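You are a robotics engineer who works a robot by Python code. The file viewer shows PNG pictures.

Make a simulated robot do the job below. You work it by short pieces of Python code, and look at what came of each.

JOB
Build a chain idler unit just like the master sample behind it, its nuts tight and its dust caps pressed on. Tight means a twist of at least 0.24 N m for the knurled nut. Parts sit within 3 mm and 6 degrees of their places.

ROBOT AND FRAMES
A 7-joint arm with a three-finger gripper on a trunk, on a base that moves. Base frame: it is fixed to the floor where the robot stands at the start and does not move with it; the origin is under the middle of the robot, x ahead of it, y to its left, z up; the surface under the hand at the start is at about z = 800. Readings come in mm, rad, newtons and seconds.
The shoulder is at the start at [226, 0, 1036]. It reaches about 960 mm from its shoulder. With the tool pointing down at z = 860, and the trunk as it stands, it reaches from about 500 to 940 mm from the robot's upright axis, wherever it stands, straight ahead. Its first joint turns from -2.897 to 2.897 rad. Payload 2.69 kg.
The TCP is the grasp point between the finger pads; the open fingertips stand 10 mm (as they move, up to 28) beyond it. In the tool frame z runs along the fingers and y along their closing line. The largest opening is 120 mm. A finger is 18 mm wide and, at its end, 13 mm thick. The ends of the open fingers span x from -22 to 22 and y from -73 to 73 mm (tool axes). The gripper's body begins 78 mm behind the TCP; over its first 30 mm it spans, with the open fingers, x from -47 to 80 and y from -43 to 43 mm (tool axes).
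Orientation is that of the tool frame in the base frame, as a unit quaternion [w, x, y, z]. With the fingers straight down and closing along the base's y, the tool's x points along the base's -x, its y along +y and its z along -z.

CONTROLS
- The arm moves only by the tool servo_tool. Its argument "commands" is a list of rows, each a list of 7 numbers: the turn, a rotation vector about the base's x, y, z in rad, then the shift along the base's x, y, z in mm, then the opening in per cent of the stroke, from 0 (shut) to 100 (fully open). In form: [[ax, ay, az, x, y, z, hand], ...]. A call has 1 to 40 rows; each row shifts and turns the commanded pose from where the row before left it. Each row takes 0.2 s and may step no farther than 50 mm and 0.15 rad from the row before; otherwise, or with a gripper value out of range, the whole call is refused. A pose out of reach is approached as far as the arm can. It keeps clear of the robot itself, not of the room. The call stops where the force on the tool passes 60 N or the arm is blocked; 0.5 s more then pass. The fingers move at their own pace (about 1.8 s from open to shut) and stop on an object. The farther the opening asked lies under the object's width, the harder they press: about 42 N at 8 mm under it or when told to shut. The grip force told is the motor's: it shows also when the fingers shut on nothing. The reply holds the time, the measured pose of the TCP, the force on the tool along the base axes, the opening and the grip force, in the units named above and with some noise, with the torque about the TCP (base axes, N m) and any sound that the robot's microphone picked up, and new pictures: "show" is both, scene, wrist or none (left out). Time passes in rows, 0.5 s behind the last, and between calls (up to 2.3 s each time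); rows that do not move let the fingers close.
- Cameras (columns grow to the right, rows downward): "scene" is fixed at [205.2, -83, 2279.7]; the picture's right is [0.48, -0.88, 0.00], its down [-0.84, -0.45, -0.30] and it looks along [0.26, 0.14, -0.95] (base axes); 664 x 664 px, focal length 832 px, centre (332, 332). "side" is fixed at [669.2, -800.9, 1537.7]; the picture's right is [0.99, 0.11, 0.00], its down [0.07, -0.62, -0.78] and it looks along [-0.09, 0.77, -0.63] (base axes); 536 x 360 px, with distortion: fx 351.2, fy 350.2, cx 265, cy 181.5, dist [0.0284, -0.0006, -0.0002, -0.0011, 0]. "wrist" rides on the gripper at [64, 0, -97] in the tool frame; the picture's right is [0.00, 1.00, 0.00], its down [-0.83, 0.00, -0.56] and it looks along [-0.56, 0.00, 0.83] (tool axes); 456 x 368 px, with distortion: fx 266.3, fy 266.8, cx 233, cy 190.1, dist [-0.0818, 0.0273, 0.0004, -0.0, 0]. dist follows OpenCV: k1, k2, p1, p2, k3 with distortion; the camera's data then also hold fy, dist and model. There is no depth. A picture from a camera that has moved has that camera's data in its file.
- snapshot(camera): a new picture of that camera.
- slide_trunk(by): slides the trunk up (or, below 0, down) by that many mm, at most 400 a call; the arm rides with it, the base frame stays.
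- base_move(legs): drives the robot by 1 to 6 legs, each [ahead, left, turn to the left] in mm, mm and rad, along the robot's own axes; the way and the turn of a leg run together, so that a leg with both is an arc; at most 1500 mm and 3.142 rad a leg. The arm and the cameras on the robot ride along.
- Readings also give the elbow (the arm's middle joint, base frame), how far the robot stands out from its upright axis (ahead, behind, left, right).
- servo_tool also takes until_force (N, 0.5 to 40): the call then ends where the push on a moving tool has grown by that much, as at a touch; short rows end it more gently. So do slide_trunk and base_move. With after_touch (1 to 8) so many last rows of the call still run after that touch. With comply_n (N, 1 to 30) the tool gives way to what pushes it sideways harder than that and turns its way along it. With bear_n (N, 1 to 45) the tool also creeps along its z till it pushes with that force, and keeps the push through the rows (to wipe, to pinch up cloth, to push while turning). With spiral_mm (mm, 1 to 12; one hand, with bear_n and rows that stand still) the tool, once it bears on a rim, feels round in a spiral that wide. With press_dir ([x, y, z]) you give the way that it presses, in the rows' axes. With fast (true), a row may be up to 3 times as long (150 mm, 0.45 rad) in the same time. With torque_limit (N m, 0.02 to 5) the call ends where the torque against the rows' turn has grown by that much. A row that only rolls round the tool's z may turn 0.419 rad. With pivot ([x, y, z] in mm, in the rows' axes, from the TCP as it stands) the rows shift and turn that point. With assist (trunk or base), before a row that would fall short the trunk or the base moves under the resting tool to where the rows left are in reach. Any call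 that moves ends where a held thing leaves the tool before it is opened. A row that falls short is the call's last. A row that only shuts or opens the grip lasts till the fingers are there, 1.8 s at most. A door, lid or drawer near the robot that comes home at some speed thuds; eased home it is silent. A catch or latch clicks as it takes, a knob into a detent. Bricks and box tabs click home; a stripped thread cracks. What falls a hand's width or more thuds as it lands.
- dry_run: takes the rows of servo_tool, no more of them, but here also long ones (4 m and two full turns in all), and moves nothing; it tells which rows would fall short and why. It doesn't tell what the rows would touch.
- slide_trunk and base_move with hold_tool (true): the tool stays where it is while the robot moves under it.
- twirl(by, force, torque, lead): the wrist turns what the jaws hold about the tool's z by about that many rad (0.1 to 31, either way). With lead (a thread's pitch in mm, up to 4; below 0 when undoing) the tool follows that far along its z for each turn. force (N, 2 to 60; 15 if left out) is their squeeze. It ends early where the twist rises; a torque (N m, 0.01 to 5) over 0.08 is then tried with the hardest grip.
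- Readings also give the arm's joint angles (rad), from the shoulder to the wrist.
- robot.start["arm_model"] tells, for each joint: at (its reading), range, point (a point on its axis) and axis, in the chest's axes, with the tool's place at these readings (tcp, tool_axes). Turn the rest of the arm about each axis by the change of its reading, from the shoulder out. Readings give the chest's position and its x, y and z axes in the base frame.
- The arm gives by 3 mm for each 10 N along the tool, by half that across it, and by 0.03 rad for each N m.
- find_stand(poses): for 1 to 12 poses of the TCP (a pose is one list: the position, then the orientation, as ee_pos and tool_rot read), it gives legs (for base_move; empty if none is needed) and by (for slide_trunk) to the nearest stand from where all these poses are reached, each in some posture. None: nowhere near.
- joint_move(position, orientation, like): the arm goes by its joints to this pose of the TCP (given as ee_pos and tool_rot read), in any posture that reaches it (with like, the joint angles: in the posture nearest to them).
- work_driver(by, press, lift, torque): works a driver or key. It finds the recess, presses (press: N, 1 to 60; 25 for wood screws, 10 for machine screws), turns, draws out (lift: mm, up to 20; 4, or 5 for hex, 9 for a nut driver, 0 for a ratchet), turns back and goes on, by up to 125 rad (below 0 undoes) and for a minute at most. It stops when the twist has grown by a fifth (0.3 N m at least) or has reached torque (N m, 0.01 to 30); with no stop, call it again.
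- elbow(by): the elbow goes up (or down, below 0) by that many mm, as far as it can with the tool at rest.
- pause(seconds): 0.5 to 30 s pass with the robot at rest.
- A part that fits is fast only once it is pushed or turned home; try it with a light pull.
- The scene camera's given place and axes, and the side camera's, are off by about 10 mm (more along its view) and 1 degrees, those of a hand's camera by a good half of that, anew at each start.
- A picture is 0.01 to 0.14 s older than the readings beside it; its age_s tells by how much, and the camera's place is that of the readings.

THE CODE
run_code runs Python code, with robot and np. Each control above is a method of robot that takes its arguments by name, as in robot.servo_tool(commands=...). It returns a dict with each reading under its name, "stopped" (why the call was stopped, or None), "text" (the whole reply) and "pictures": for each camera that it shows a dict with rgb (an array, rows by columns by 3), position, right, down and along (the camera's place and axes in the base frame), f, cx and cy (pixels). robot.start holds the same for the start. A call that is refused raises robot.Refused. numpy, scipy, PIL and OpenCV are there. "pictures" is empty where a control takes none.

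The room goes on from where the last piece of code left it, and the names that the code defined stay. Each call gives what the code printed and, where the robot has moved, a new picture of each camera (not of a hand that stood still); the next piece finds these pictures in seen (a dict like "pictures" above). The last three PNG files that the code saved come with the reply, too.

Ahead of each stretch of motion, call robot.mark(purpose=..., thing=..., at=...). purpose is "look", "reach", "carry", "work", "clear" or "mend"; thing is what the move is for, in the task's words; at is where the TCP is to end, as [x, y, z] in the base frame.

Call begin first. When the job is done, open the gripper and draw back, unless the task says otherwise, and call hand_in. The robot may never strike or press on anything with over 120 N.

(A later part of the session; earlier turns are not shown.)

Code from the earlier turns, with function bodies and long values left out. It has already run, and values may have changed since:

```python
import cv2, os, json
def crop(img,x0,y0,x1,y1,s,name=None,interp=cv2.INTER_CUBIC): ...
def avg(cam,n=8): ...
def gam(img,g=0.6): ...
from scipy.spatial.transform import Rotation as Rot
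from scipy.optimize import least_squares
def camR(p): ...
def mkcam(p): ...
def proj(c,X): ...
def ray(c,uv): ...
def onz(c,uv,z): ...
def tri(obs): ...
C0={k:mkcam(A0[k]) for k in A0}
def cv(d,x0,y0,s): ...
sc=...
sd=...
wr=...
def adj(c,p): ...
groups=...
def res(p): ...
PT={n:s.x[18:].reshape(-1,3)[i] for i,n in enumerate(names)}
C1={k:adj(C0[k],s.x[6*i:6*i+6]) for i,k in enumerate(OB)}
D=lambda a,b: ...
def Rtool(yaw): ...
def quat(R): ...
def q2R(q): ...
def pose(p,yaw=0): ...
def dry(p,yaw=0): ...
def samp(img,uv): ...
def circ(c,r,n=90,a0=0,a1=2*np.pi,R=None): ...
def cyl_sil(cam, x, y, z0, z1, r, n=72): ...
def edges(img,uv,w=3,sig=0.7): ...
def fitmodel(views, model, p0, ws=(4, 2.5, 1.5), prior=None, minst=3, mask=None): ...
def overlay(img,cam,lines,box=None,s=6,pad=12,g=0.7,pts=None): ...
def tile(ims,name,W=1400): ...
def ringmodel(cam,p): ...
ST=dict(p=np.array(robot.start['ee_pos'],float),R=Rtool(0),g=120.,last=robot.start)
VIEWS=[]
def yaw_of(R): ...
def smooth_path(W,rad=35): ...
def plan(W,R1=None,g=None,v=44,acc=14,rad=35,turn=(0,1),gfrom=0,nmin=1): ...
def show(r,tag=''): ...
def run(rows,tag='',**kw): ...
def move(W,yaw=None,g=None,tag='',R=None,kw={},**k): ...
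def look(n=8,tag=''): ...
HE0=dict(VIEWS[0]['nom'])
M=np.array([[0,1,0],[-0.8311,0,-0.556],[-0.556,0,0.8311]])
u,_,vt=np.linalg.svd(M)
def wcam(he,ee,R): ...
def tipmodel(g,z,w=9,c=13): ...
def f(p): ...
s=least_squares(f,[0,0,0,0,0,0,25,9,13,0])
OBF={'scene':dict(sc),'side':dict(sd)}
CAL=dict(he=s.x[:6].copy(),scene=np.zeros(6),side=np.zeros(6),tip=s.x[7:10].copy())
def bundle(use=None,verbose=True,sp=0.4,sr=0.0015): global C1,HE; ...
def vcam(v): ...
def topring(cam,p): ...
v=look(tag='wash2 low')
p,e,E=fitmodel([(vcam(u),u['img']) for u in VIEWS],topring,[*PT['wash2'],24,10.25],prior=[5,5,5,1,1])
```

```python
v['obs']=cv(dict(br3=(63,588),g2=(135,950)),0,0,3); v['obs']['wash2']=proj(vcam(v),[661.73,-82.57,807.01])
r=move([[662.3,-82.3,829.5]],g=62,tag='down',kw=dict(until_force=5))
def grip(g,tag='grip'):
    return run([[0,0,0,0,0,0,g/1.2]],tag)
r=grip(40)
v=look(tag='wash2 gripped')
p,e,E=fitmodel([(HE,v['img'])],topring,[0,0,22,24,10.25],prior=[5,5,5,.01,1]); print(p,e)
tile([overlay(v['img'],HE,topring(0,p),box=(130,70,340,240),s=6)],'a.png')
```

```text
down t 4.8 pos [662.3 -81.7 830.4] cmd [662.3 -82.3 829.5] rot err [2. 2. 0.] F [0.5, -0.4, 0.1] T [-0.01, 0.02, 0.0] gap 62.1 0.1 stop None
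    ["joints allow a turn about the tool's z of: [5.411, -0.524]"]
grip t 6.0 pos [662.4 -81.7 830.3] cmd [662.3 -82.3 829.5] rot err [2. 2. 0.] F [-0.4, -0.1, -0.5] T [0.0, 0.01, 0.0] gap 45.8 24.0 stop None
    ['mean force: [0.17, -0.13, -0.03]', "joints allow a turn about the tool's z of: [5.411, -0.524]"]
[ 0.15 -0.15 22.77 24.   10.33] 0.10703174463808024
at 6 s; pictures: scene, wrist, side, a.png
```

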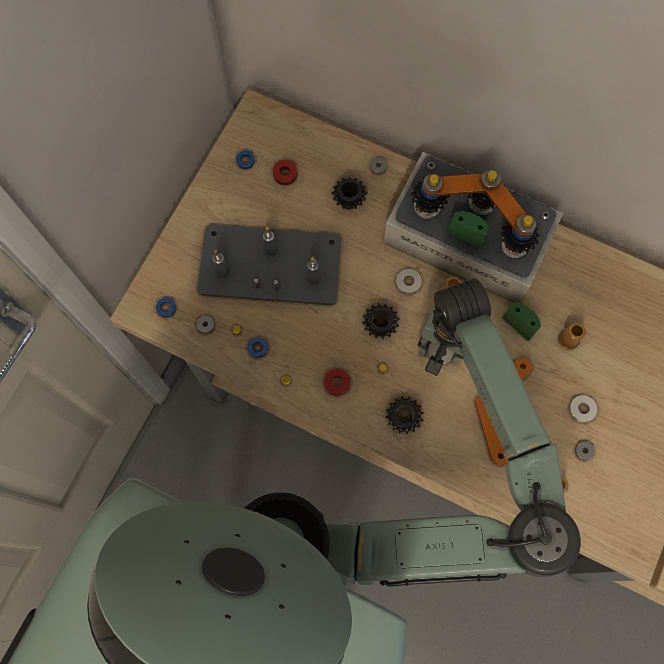

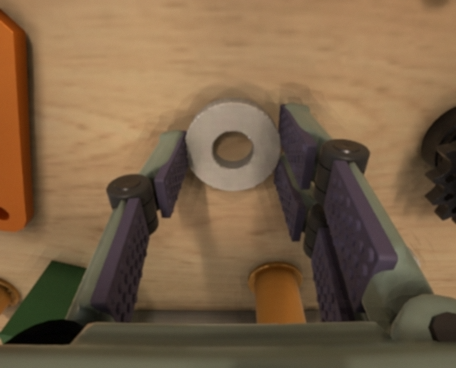

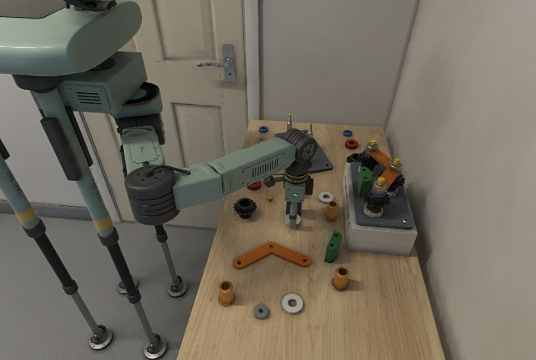

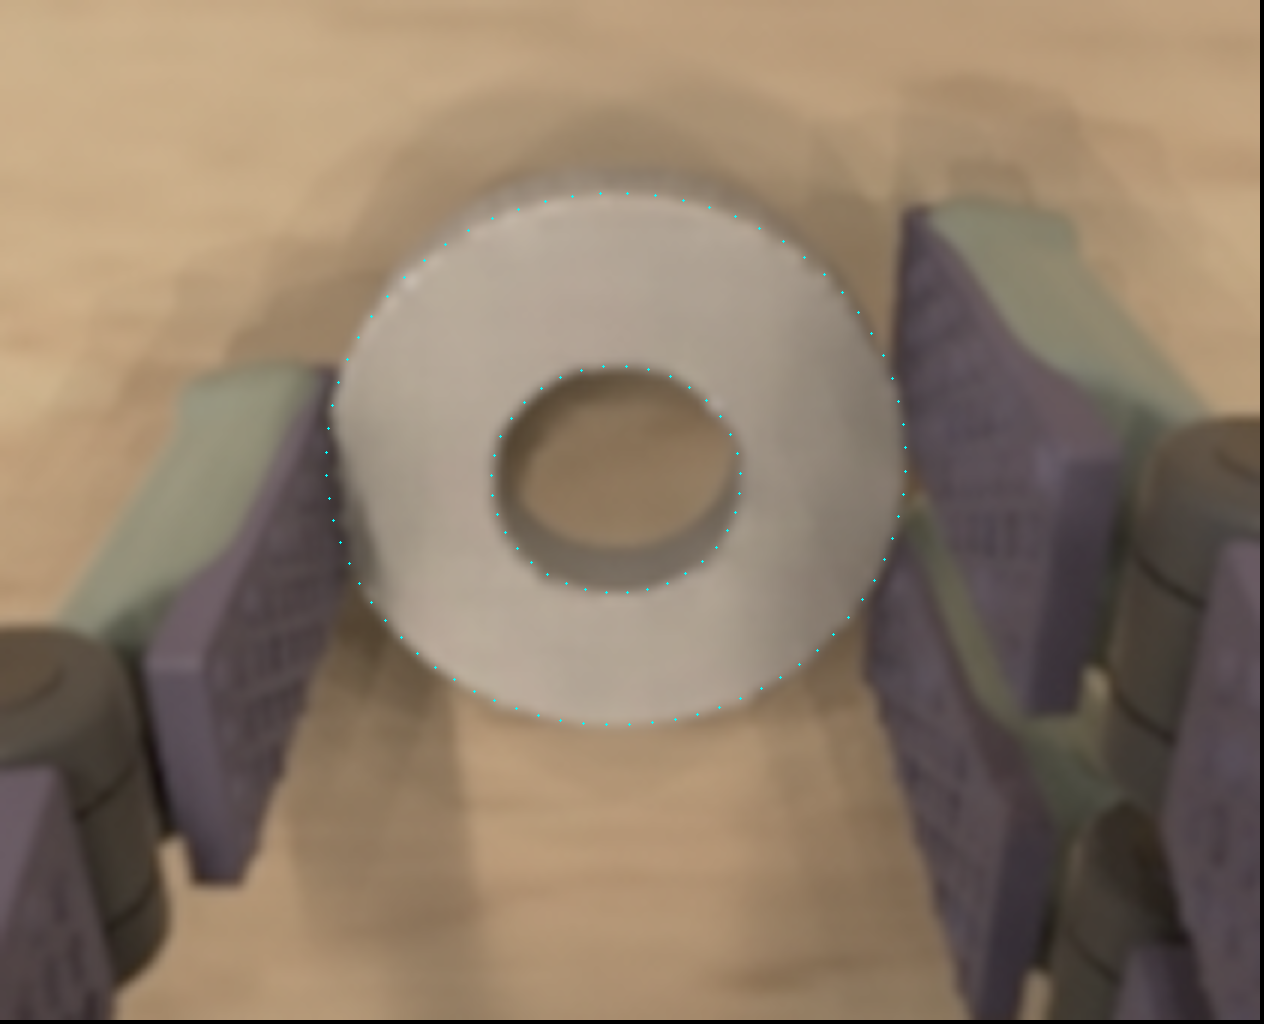

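```python
v['obs']={'wash2x':0} and {}
robot.mark(purpose='carry',thing='washer',at=[683,187,840])
r=move([[662,-82,885],[672,30,965],[682,125,975]],tag='carry')
v=look(tag='w1 carry')
p,e,E=fitmodel([(HE,v['img'])],topring,[0,0,22,24,10.25],prior=[5,5,5,.01,1]); print(p,e)
tile([overlay(v['img'],vcam(v),[np.array([PT[n] for n in PT if np.linalg.norm(PT[n][:2]-[680,180])<260])],box=(0,0,456,368),s=3)],'a.png')
```

```text
carry t 8.4 pos [682.4 122.2 977.1] cmd [682. 125. 975.] rot err [ 2.  2. -2.] F [0.6, -0.6, 0.4] T [0.01, -0.01, -0.02] gap 45.8 24.0 stop None
    ["joints allow a turn about the tool's z of: [5.061, -1.047]"]
[-1.49  0.01 25.05 24.   10.57] 0.19861273248705824
at 8 s; pictures: scene, wrist, side, a.png
```

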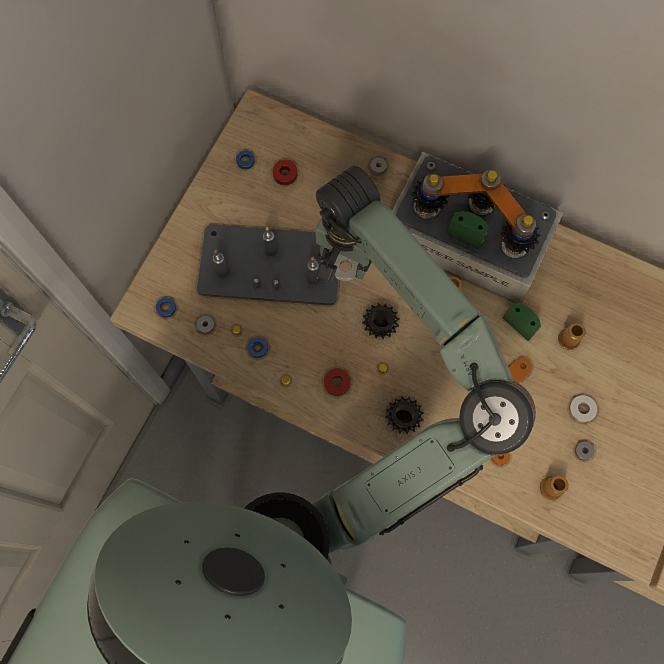

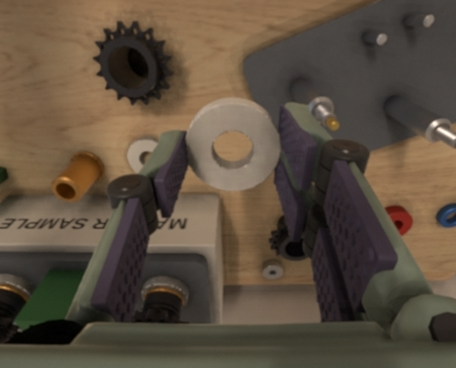

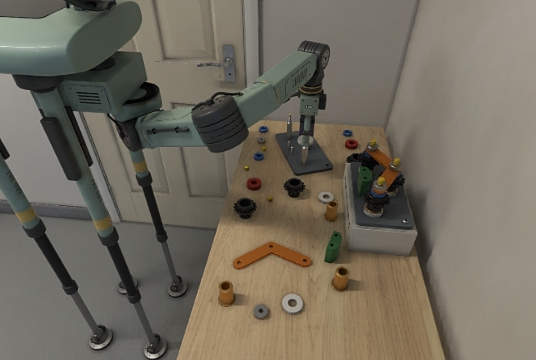

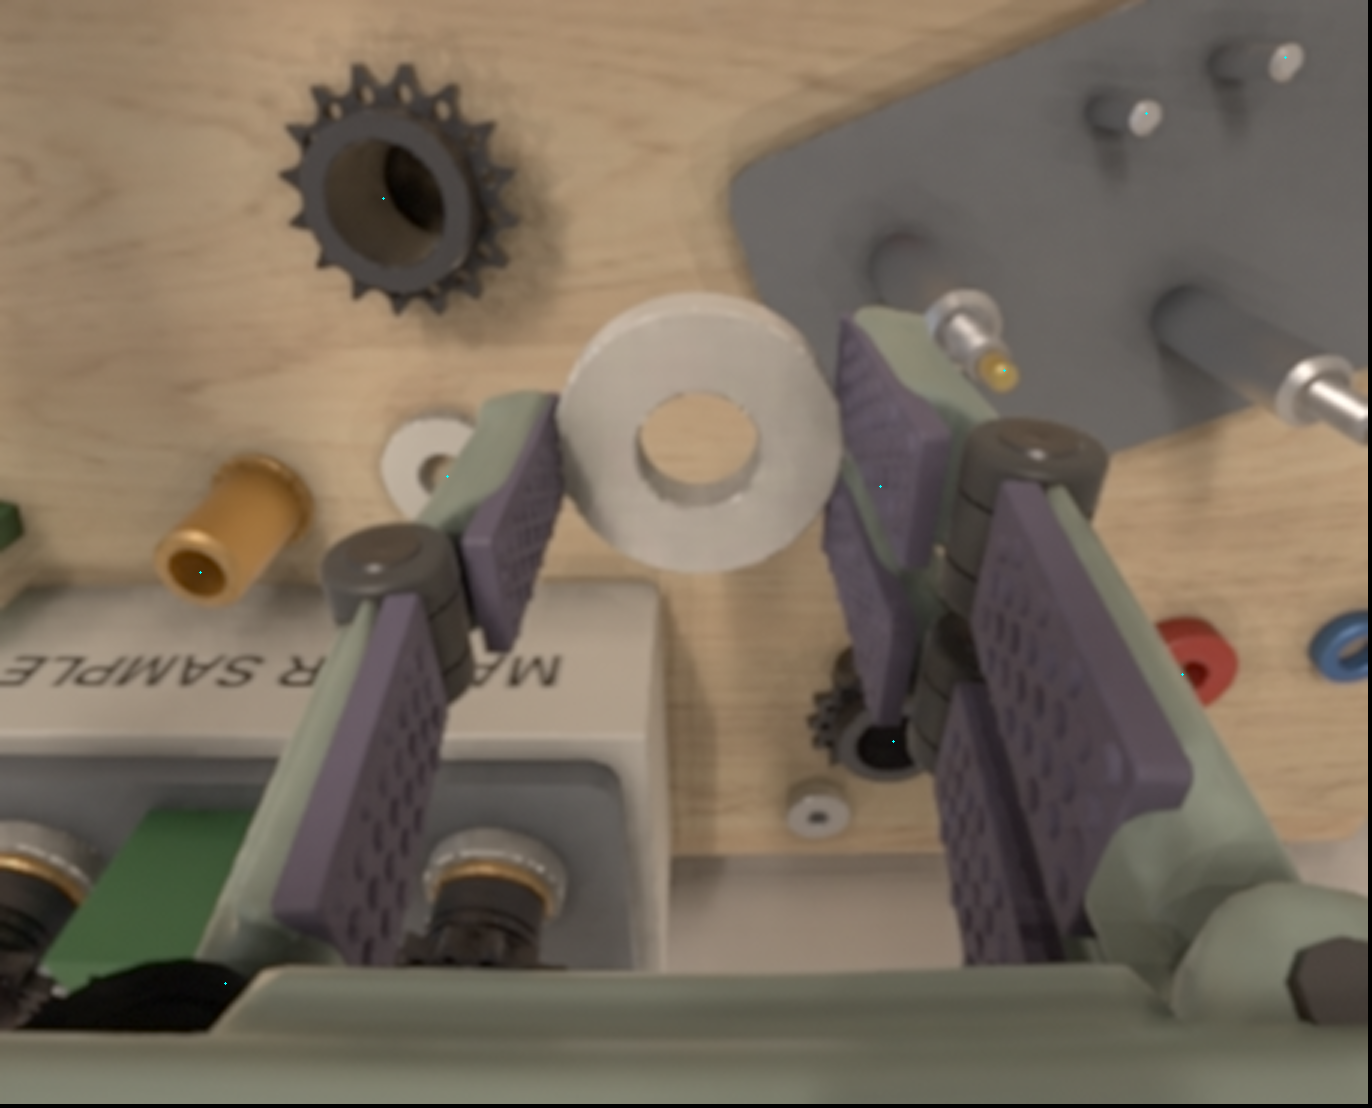

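```python
for v in VIEWS: print(v['tag'],v['nom']['t'],(v['R'].T@(v['nom']['t']-v['ee'])), Rot.from_matrix((v['nom']['R']@v['R']).T@HE0['R']).as_rotvec()*1000, '| vs cmd',(v['Rc'].T@(v['nom']['t']-v['cmd'])), Rot.from_matrix((v['nom']['R']@v['Rc']).T@HE0['R']).as_rotvec()*1000)
print(seen['wrist']['position'],seen['wrist']['right'].tolist(),seen['wrist']['age_s'])
for i in range(3):
    p=robot.snapshot(camera='wrist')['pictures']['wrist']; print(p['position'],p['right'].tolist(),p['age_s'])
a=avg('wrist',8)
print(cv2.phaseCorrelate(np.float32(a['f32'][:100,:,1]),np.float32(VIEWS[-1]['img'][:100,:,1])))
```

```text
start [ 454.2 -121.4 1167.5] [ 63.6   -0.73 -95.5 ] [-0.12  0.   -7.01] | vs cmd [ 63.6  -0.6 -95.5] [-0.12 -0.   -5.01]
wash2 high [ 592.8  -76.5 1006.7] [ 62.98   1.39 -95.35] [ 2.79 -2.19 -4.19] | vs cmd [ 63.42   0.88 -96.7 ] [ 0.78  1.8  -4.19]
wash2 low [598.8 -81.5 946.6] [ 61.89   0.79 -96.48] [ 0.06 -1.   -3.88] | vs cmd [ 63.    0.5 -96.6] [-1.95  1.   -3.88]
wash2 gripped [599.5 -82.9 927. ] [ 63.09  -1.01 -96.58] [ 2.39 -0.54 -6.54] | vs cmd [ 62.8  -0.6 -97.5] [ 0.39  1.46 -6.54]
w1 carry [ 619.2  123.9 1072.7] [ 63.39   1.76 -95.47] [ 0.93  0.81 -5.86] | vs cmd [ 62.8  -1.1 -97.7] [-1.07  2.8  -3.86]
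[ 619.2  123.9 1072.7] [-0.0039, 1.0, 0.0011] 0.037
[ 619.2  123.9 1072.7] [-0.0039, 1.0, 0.0011] 0.037
[ 619.2  123.9 1072.7] [-0.0039, 1.0, 0.0011] 0.037
[ 619.2  123.9 1072.7] [-0.0039, 1.0, 0.0011] 0.037
((-0.005338642087423295, 0.013742258945597996), 0.9499798676172893)
at 8 s; pictures: none, as the robot has not moved
```

```python
NT=np.array([63.1,0.3,-96.1]); NR=Rot.from_rotvec([0.001,-0.0005,-0.0053]).as_matrix()
def fuse(v):
    if 'ee_raw' not in v: v['ee_raw']=v['ee'].copy(); v['R_raw']=v['R'].copy()
    # tool pose from the camera's own data
    Rc=v['nom']['R'].T@HE0['R']@NR.T
    pc=v['nom']['t']-v['R_raw']@NT
    v['R']=Rot.from_matrix([Rc,v['R_raw']]).mean().as_matrix(); v['ee']=(pc+v['ee_raw'])/2
    return np.round(Rot.from_matrix(Rc@v['R_raw'].T).as_rotvec()*1000,1),pc-v['ee_raw']
for v in VIEWS: print(fuse(v))
_look=look
def look(n=8,tag=''):
    v=_look(n,tag); fuse(v); return v
v=VIEWS[-1]
v['obs']=cv(dict(sprB=(383,200),bush1=(198,571),pin2=(1145,118),pin1=(1286,62),tipR=(1000,373),nutA=(818,818)),0,0,3)
VIEWS[0]['obs']['nutA']=wr['nutA']; OBF['scene']['nutA']=sc['nutA']
VIEWS[3]['tips']=cv(dict(a=(334,368),b=(0,0)),130,70,6) and None; del VIEWS[3]['tips']
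bundle()
for n in ['tipL','tipM','tipR','pin1','pin2','ph1','nutA','wash2']: print(n,PT[n])
crop(gam(v['img'],0.6),270,0,456,160,7,'a.png')
```

```text
(array([1.1, 0.5, 1.7]), array([-0.5 , -1.03, -0.6 ]))
(array([-1.8, -1.7, -1.1]), array([ 0.12,  1.09, -0.75]))
(array([ 0.9, -0.5, -1.4]), array([1.21, 0.49, 0.37]))
(array([-1.4, -0. ,  1.2]), array([ 0.01, -1.31,  0.47]))
(array([0.1, 1.3, 0.6]), array([-0.29,  1.47, -0.63]))
rms 0.56 he [-0.91  1.23 -6.66] [ 57.32   0.05 -98.12] sd [2.31 2.2  1.71] [0.49 0.34 0.88] tip [ 8.6  12.93  0.7 ] [(120.0, np.float64(10.0)), (62.1, np.float64(25.8))]
start [ 0.28 -0.56 -0.21] [0.02 0.18 0.14] {'bush2': [0.2, 0.7], 'nutA': [-0.9, 1.3]}
wash2 high [ 0.33  0.02 -0.92] [ 0.09 -0.44 -0.12] {'g1': [-1.2, -0.1]}
wash2 low [-0.2   0.09  0.24] [-0.14  0.15  0.02] {}
w1 carry [-0.71  0.55  1.52] [ 0.01  0.01 -0.03] {}
tipL [620.18 345.45 912.9 ]
tipM [698.42 284.48 912.9 ]
tipR [683.13 187.2  912.9 ]
pin1 [624.49 275.19 841.2 ]
pin2 [638.03 241.68 841.16]
ph1 [682.28 399.79 809.78]
nutA [951.77 182.19 809.33]
wash2 [662.01 -82.13 807.55]
at 8 s; pictures: a.png
```

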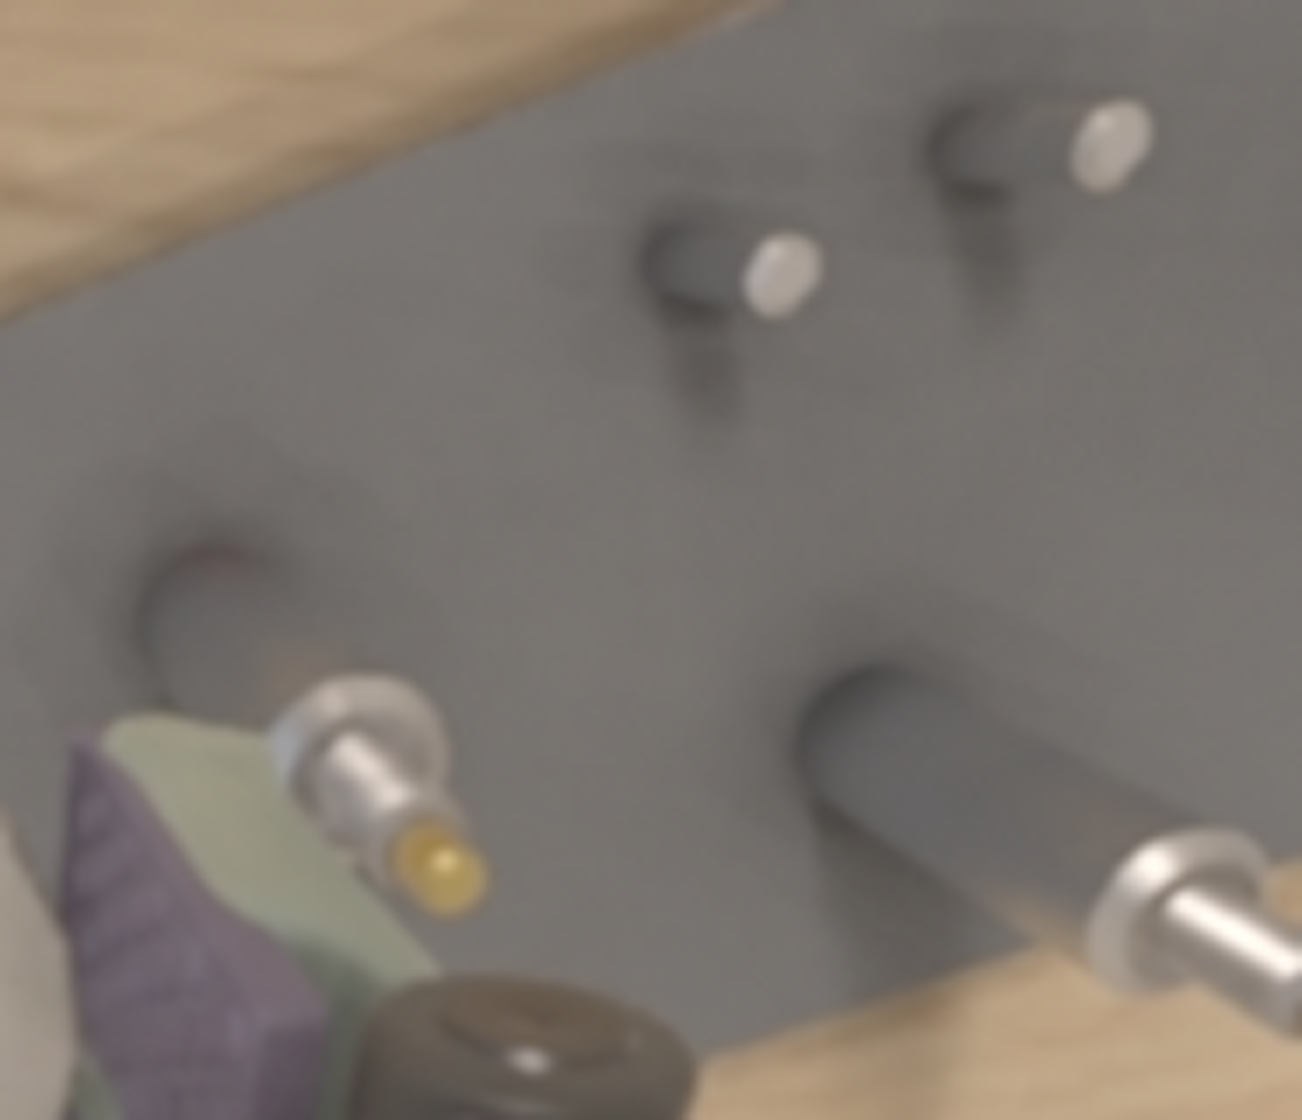

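```python
c=vcam(v)
def zon(c,uv,xy):
    s=least_squares(lambda z:proj(c,[xy[0],xy[1],z[0]])-uv,[880.]); return s.x[0].round(1),s.fun.round(1)
print('shR',zon(c,[270+362/7,750/7],PT['tipR']),'shM',zon(c,[270+1180/7,912/7],PT['tipM']))
def still(n=2): return [[0,0,0,0,0,0,ST['g']/1.2]]*n
def move(W,yaw=None,g=None,tag='',R=None,kw={},settle=0,**k):
    rows=plan(W,Rtool(yaw) if yaw is not None else R,g,**k)
    rows+=[[0,0,0,0,0,0,rows[-1][6]]]*settle
    return run(rows,tag,**kw)
r=move([[683.1,187.2,972],[683.1,187.2,949]],tag='over R',rad=18,settle=1)
v=look(tag='w1 over R')
def washer_in_hand(v,p0=[0,0,22.8]):
    m=lambda cam,p:[circ(p[:3],24,48,np.pi*0.45,np.pi*1.55),circ(p[:3],10.3,36)]
    mk=lambda cam,L,uv:(np.abs(L[:,1])<21)*1.
    p,e,E=fitmodel([(HE,v['img'])],m,p0,prior=[5,5,2],mask=mk,ws=(3,2,1.5)); return p,e,m(0,p)
p,e,L=washer_in_hand(v); print(p,e)
c=vcam(v); xy=PT['tipR'][:2]
tile([overlay(v['img'],HE,L+[ (np.array([[*xy,z] for z in (912.9,)])-v['ee'])@v['R'],(circ([*xy,880],10,36)-v['ee'])@v['R']],box=(160,50,310,200),s=8)],'a.png')
```

```text
shR (np.float64(880.7), array([-2.3,  2.2])) shM (np.float64(883.2), array([-0.6,  1. ]))
over R t 9.8 pos [682.7 185.9 947.6] cmd [683.1 187.2 949. ] rot err [2. 2. 0.] F [0.3, -0.1, -1.3] T [0.01, -0.03, -0.01] gap 45.8 23.9 stop None
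    ["joints allow a turn about the tool's z of: [4.887, -1.047]"]
[ 0.09 -0.14 22.76] 0.2080564554463925
at 10 s; pictures: scene, wrist, side, a.png
```

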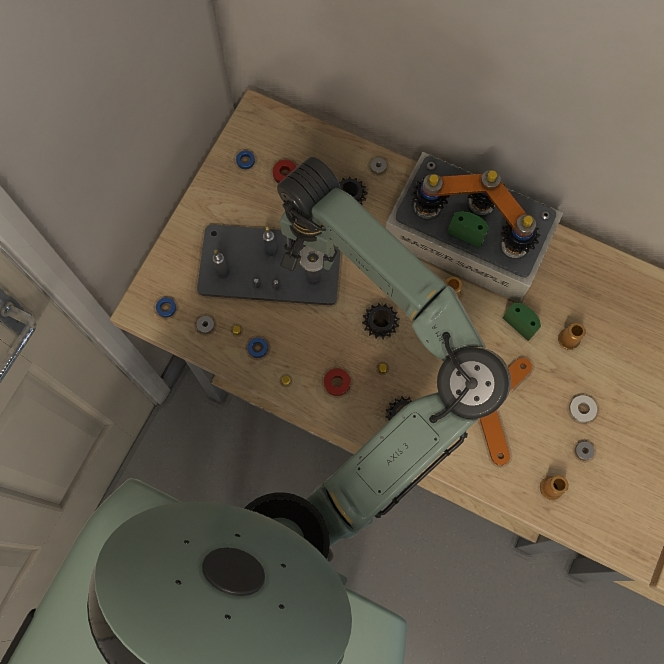

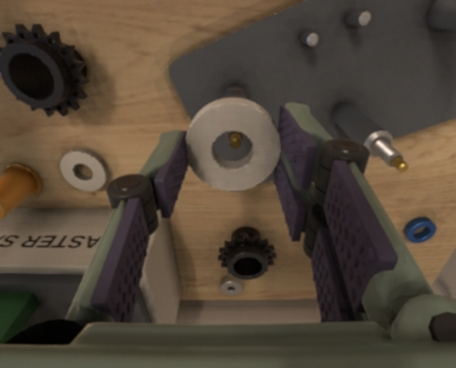

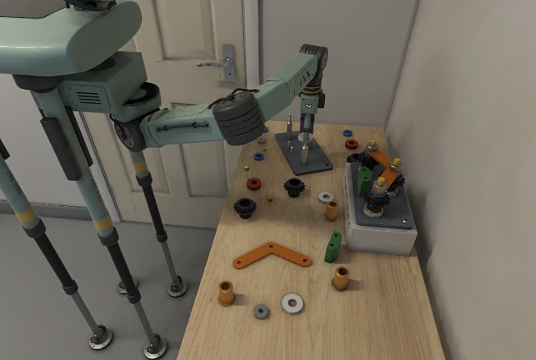

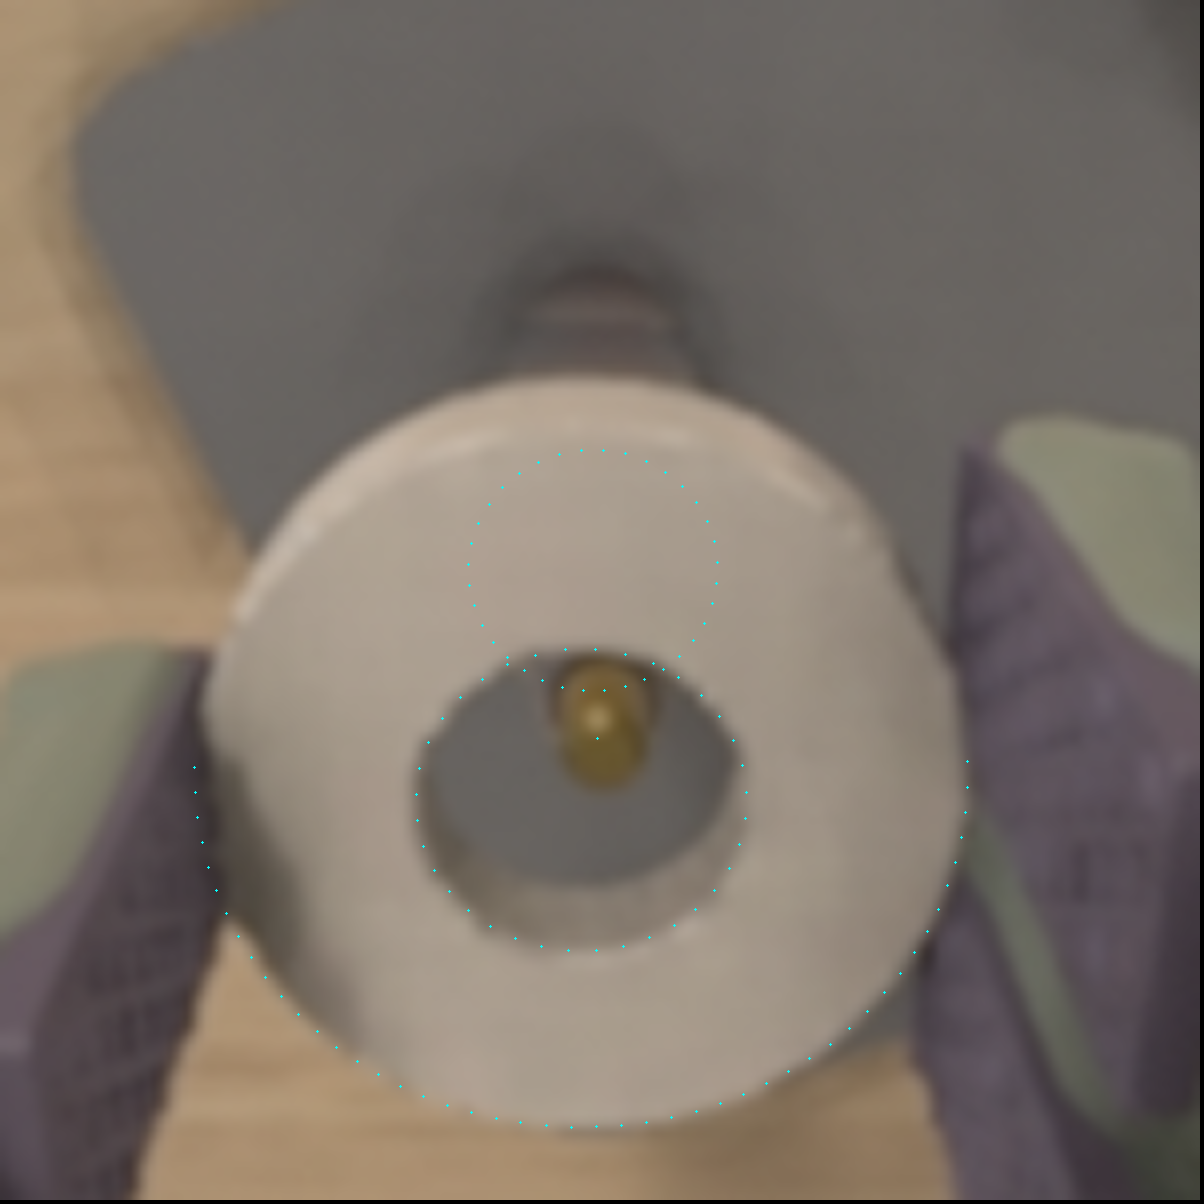

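```python
def marks(v,ns,name='a.png',h=14,s=9,g=0.6):
    c=vcam(v); ims=[]; out={}
    for n in ns:
        uv=proj(c,PT[n]); x0=int(uv[0])-h; y0=int(uv[1])-h
        if x0<0 or y0<0 or x0+2*h>456 or y0+2*h>368: 
            img=np.pad(v['img'],((40,40),(40,40),(0,0))); 
            if x0<-40 or y0<-40 or x0+2*h>496 or y0+2*h>408: continue
            im=crop(gam(img,g),x0+40,y0+40,x0+40+2*h,y0+40+2*h,s).copy()
        else: im=crop(gam(v['img'],g),x0,y0,x0+2*h,y0+2*h,s).copy()
        q=((uv-[x0,y0])*s-.5).round().astype(int); cv2.drawMarker(im,(int(q[0]),int(q[1])),(0,255,255),cv2.MARKER_CROSS,8,1)
        cv2.putText(im,n,(3,14),0,0.5,(255,255,255),1); ims.append(im)
    if name: tile(ims,name)
    return ims
def fitdot(v,n,r,ball=False,ws=(3,2,1.5),arc=None,z=None,x0=None):
    # image position of a round feature of known radius
    c=vcam(v); X=PT[n].copy() if x0 is None else np.array(x0,float)
    def m(cam,p):
        C=np.array([p[0],p[1],X[2]])
        if ball:
            d=C-cam['t']; d/=np.linalg.norm(d); a=np.array([0,0,-1.]); a=a-d*(a@d); a/=np.linalg.norm(a); b=np.cross(d,a)
            return [circ(C,p[2],24,np.pi*0.4,np.pi*1.6,R=np.stack([a,b,d],1))]
        return [circ(C,p[2],36)]
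    p,e,E=fitmodel([(c,v['img'])],m,[X[0],X[1],r],prior=[5,5,0.15],ws=ws)
    return proj(c,[p[0],p[1],X[2]]),p,e,m(c,p)
ims=[]; v['obs']={}
for n,r_,b in [('tipR',3,1),('tipM',3,1),('pin1',4.3,0),('pin2',4.3,0),('wash1',10.3,0),('blue1',10.3,0),('sprB',15.5,0),('sprC',15.5,0),('nutA',4.5,0)]:
    uv,p,e,L=fitdot(v,n,r_,b); print(n,uv,p,round(e,2),p[:2]-PT[n][:2]); v['obs'][n]=uv
    ims.append(overlay(v['img'],vcam(v),L,s=8,pad=8,g=0.55))
tile(ims,'a.png')
```

```text
tipR [235.46 143.23] [683.7  187.63   2.97] 0.01 [0.56 0.43]
tipM [399.76 166.31] [698.24 283.77   2.25] 0.22 [-0.18 -0.71]
pin1 [364.72  18.53] [624.73 275.28   4.01] 0.09 [0.24 0.09]
pin2 [312.48  39.67] [638.05 241.67   3.95] 0.1 [ 0.02 -0.01]
wash1 [ 83.1  172.35] [759.83  28.72  10.11] 0.09 [-0.13  0.56]
blue1 [421.73 232.6 ] [850.15 423.25  10.05] 0.22 [1.11 2.1 ]
sprB [31.8  77.48] [658.13  40.54  15.98] 0.14 [1.03 1.59]
sprC [247.72 266.93] [860.99 201.82  15.57] 0.1 [-0.49  1.16]
nutA [231.15 288.45] [951.36 182.22   4.49] 0.13 [-0.41  0.03]
at 10 s; pictures: a.png
```

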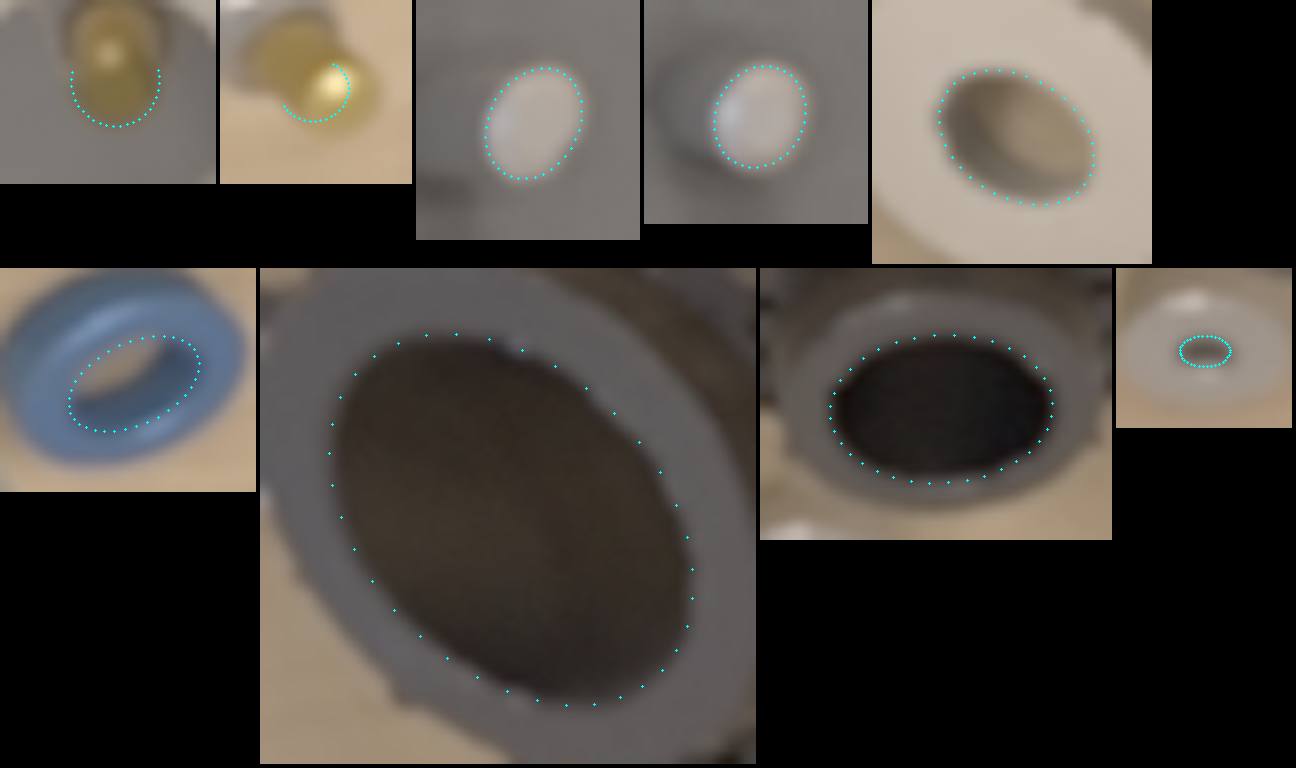

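```python
def chroma(img):
    s=img.sum(-1,keepdims=True)+20; return img/s*500
def fitball(v,n,uv0=None,ws=(2,1.5)):
    c=vcam(v); X=PT[n] if uv0 is None else onz(c,np.array(uv0,float),PT[n][2])
    u=dict(v); u['img']=chroma(v['img'])
    return fitdot(u,n,3.0,True,ws=ws,x0=X)
RAD=dict(pin1=4,pin2=4,wash1=10.2,wash2=10.2,wash3=10.2,blue1=10.1,blue2=10.1,blue3=10.1,sprA=15.6,sprB=15.6,sprC=15.6,bush1=10.2,bush2=10.2,bush3=10.2,br1=5.5,br2=5.5,br3=5.5,red2=10.2,red1=10.2)
ims=[]
for u in VIEWS:
    for n in list(u.get('obs',{})):
        if n in RAD:
            X=onz(vcam(u),u['obs'][n],PT[n][2]); uv,p,e,L=fitdot(u,n,RAD[n],x0=X,ws=(1.5,1.2))
        elif n.startswith('tip'):
            uv,p,e,L=fitball(u,n,u['obs'][n] if n!='tipM' else u['obs'][n]+[2.2,0.6])
        else: continue
        print(u['tag'],n,(uv-u['obs'][n]).round(1),round(p[2],2),round(e,2)); u['obs'][n]=uv
        im=overlay(u['img'],vcam(u),L,s=5,pad=5,g=0.55); cv2.putText(im,n,(3,12),0,0.45,(255,255,255),1); ims.append(im)
tile(ims,'a.png')
bundle()
for n in ['tipL','tipM','tipR','pin1','pin2','ph1','nutA','wash2']: print(n,PT[n])
v=VIEWS[-1]; print('tipR in tool',(PT['tipR']-vcam(v)['t'])@(HE['R'].T@vcam(v)['R']).T+HE['t'], v['ee']+v['dq'][3:])
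```

```text
start bush3 [0.3 0.3] 9.77 0.02
start br1 [0.1 0.3] 5.09 0.08
start br2 [0.1 0.8] 5.14 0.05
start br3 [0.3 0.5] 5.03 0.08
start bush2 [0.2 1.5] 9.45 0.11
start sprA [-0.2  1.2] 16.07 0.08
start wash2 [0.  0.7] 10.17 0.02
start red2 [-0.1  0.7] 10.05 0.1
start sprB [0.3 0.8] 15.77 0.13
start wash1 [0.2 0.7] 10.03 0.03
start bush1 [0.1 0.8] 9.72 0.14
wash2 high br2 [0.  0.7] 5.6 0.07
wash2 high br3 [0.2 0.4] 5.39 0.08
wash2 high wash2 [0.3 0.4] 10.23 0.08
wash2 high bush1 [-0.  1.] 10.05 0.05
wash2 high bush2 [0.1 0.6] 9.87 0.11
wash2 high sprB [-0.2  1.3] 15.95 0.18
wash2 low br3 [0.2 0.5] 5.49 0.09
wash2 low wash2 [0.1 0.1] 10.28 0.1
w1 carry sprB [0.4 1.6] 16.2 0.14
w1 carry bush1 [-0.2  0.8] 9.87 0.02
w1 carry pin2 [ 0.  -0.1] 3.96 0.09
w1 carry pin1 [-0.   0.1] 4.0 0.08
w1 carry tipR [1.  1.4] 3.11 0.05
w1 over R tipR [ 0.1 -0. ] 2.75 0.01
w1 over R tipM [2.3 0.2] 2.91 0.09
w1 over R pin1 [-0. -0.] 4.0 0.09
w1 over R pin2 [ 0. -0.] 3.94 0.11
w1 over R wash1 [ 0. -0.] 10.11 0.09
w1 over R blue1 [ 0. -0.] 10.04 0.21
w1 over R sprB [ 0. -0.] 15.99 0.16
w1 over R sprC [ 0. -0.] 15.59 0.1
rms 0.58 he [-2.39  2.84 -6.22] [ 57.16   0.29 -98.24] sd [2.08 2.04 1.51] [0.48 0.32 0.87] tip [ 8.6  12.93  0.73] [(120.0, np.float64(10.0)), (62.1, np.float64(25.8))]
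start [ 0.51 -0.14  0.08] [-0.01  0.25  0.22] {'nutA': [-0.7, 1.7]}
wash2 high [ 0.16  0.05 -0.62] [ 0.09 -0.45 -0.17] {'g1': [-1.1, -0.1]}
wash2 low [-0.08  0.16  0.09] [-0.07  0.11 -0.01] {}
w1 carry [-0.09  0.08  1.09] [-0.03  0.12 -0.37] {}
w1 over R [-0.97  0.04 -0.17] [ 0.01 -0.11  0.31] {}
tipL [620.09 345.43 913.6 ]
tipM [698.13 284.6  913.59]
tipR [683.5  187.56 913.61]
pin1 [624.6  275.09 841.22]
pin2 [637.95 241.52 841.2 ]
ph1 [682.08 399.89 810.05]
nutA [951.42 181.86 809.31]
wash2 [662.03 -82.14 807.82]
tipR in tool [-0.98  1.44 34.49] [682.61 186.08 948.1 ]
at 10 s; pictures: a.png
```

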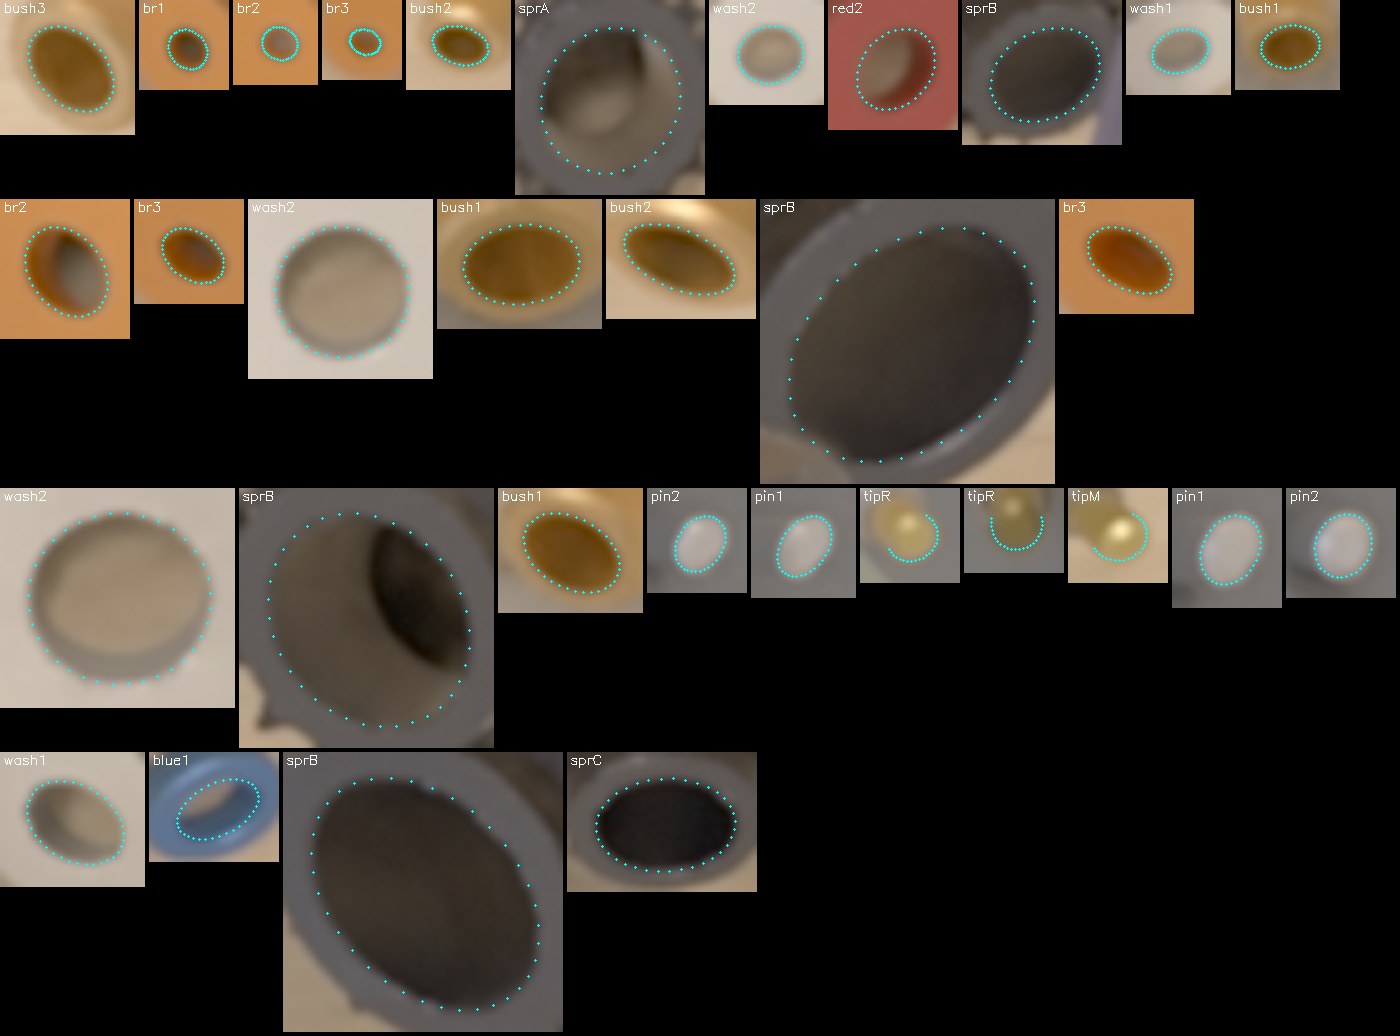

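```python
def tooltf(v):
    q=v.get('dq',np.zeros(6)); return v['ee']+q[3:],Rot.from_rotvec(q[:3]).as_matrix()@v['R']
def totool(v,X):
    t,R=tooltf(v); return (np.asarray(X)-t)@R
r=move([[683.7,188.0,918]],tag='thread R',settle=1,acc=8)
v=look(tag='w1 thread R')
p,e,L=washer_in_hand(v); print(p,e)
v['obs']={}
ims=[]
for n in ['tipR','tipM','pin1','pin2','wash1','sprC']:
    uv,p_,e,L_=fitball(v,n,ws=(3,2,1.5)) if n.startswith('tip') else fitdot(v,n,RAD[n]); print(n,uv,p_,round(e,2),p_[:2]-PT[n][:2]); v['obs'][n]=uv
    ims.append(overlay(v['img'],vcam(v),L_,s=5,pad=8,g=0.55))
print('tip in tool',totool(v,onz(vcam(v),v['obs']['tipR'],PT['tipR'][2])))
tile([overlay(v['img'],HE,L+[totool(v,circ([*PT['tipR'][:2],881],9.5,36))],box=(170,80,300,200),s=8)]+ims,'a.png')
```

```text
thread R t 11.0 pos [683.2 186.9 918. ] cmd [683.7 188.  918. ] rot err [2. 2. 0.] F [0.2, -0.2, -0.3] T [-0.01, 0.02, -0.04] gap 45.8 23.8 stop None
    ["joints allow a turn about the tool's z of: [4.887, -1.047]"]
[ 0.45 -0.01 22.11] 0.29134417129193163
tipR [233.75 170.1 ] [683.52 187.09   2.85] 0.1 [ 0.02 -0.47]
tipM [432.27 195.85] [698.23 283.93   2.86] 0.03 [ 0.1  -0.67]
pin1 [385.16  18.24] [625.   274.38   3.94] 0.12 [ 0.41 -0.7 ]
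pin2 [323.91  42.74] [638.28 240.92   3.97] 0.19 [ 0.33 -0.6 ]
wash1 [ 67.17 187.64] [759.77  27.61  10.11] 0.07 [-0.09 -0.42]
sprC [248.03 289.8 ] [861.58 201.06  15.66] 0.11 [-0.02 -0.18]
tip in tool [-0.33  0.34  3.98]
at 11 s; pictures: scene, wrist, side, a.png
```

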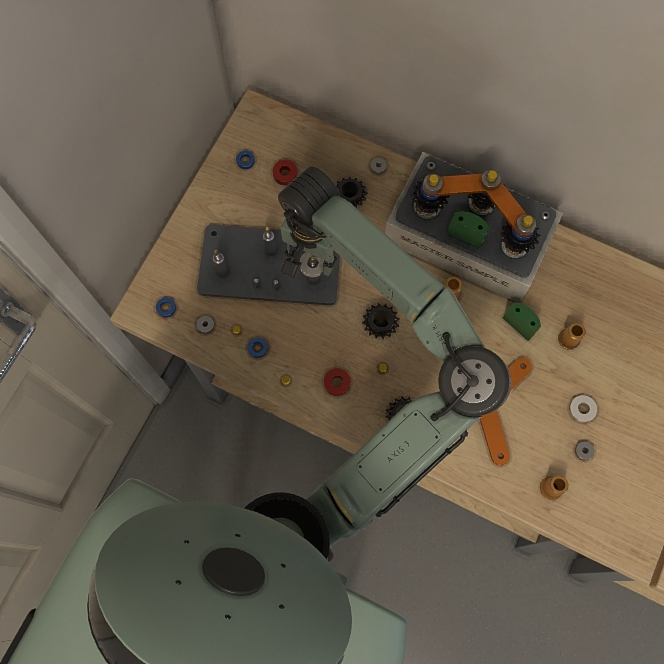

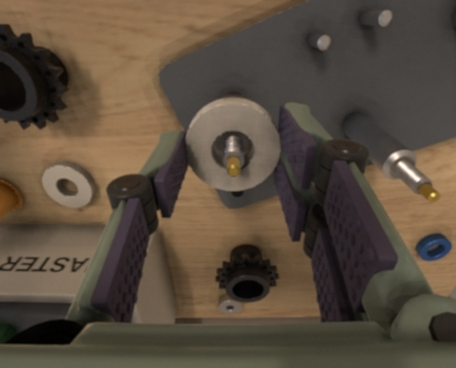

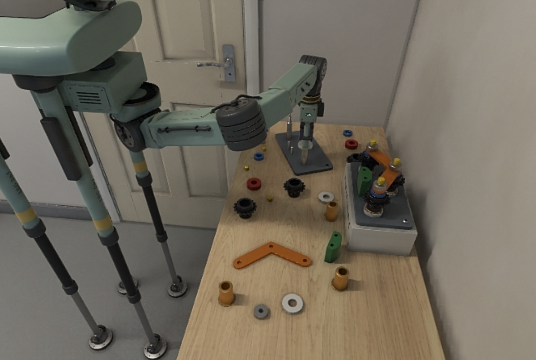

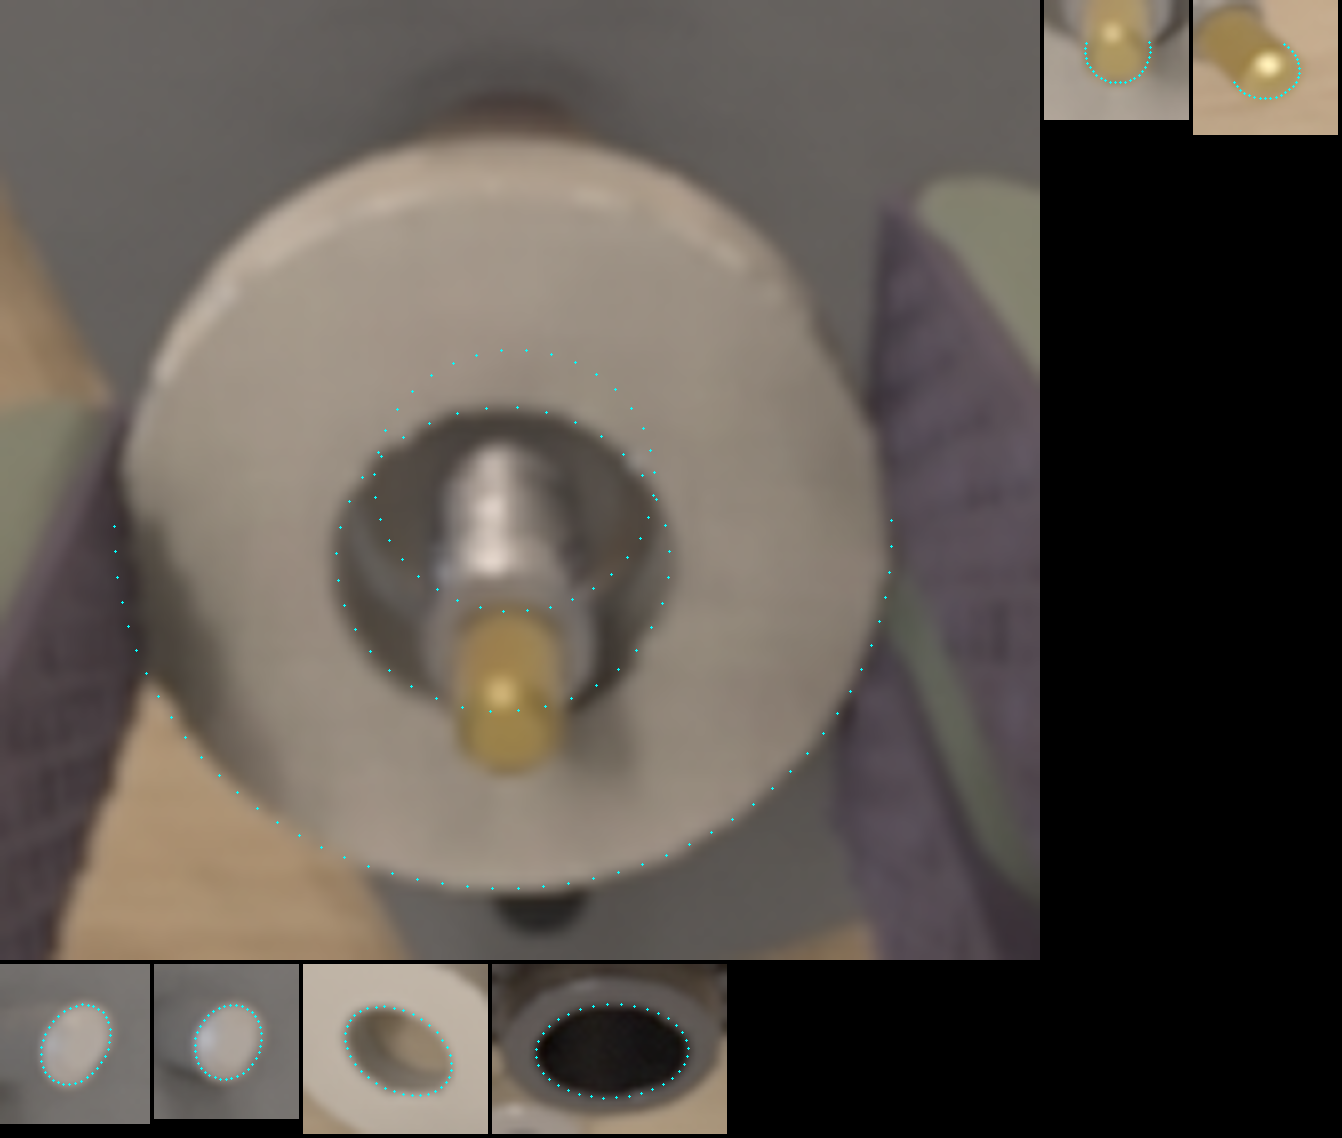

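```python
def down(z,f=8,xy=None,step=5,tag='down',g=None,**kw):
    p=ST['p']; d=np.array([*(xy if xy is not None else p[:2]),z])-p
    n=max(1,int(np.ceil(abs(d[2])/step)))
    g=ST['g'] if g is None else g
    rows=[[0,0,0,d[0]*(i==0),d[1]*(i==0),d[2]/n,g/1.2] for i in range(n)]
    return run(rows,tag,until_force=f,**kw)
r=down(840,8,xy=[684.0,188.3])
v=look(tag='w1 seated R')
tile([overlay(v['img'],HE,L,box=(130,60,340,330),s=4)],'a.png')
```

```text
down t 14.5 pos [684.1 186.3 842.4] cmd [684.  188.3 840. ] rot err [4. 4. 0.] F [-1.2, -2.4, 7.1] T [0.0, 0.18, 0.02] gap 44.5 20.2 stop None
    ["joints allow a turn about the tool's z of: [4.887, -1.047]"]
at 15 s; pictures: scene, wrist, side, a.png
```

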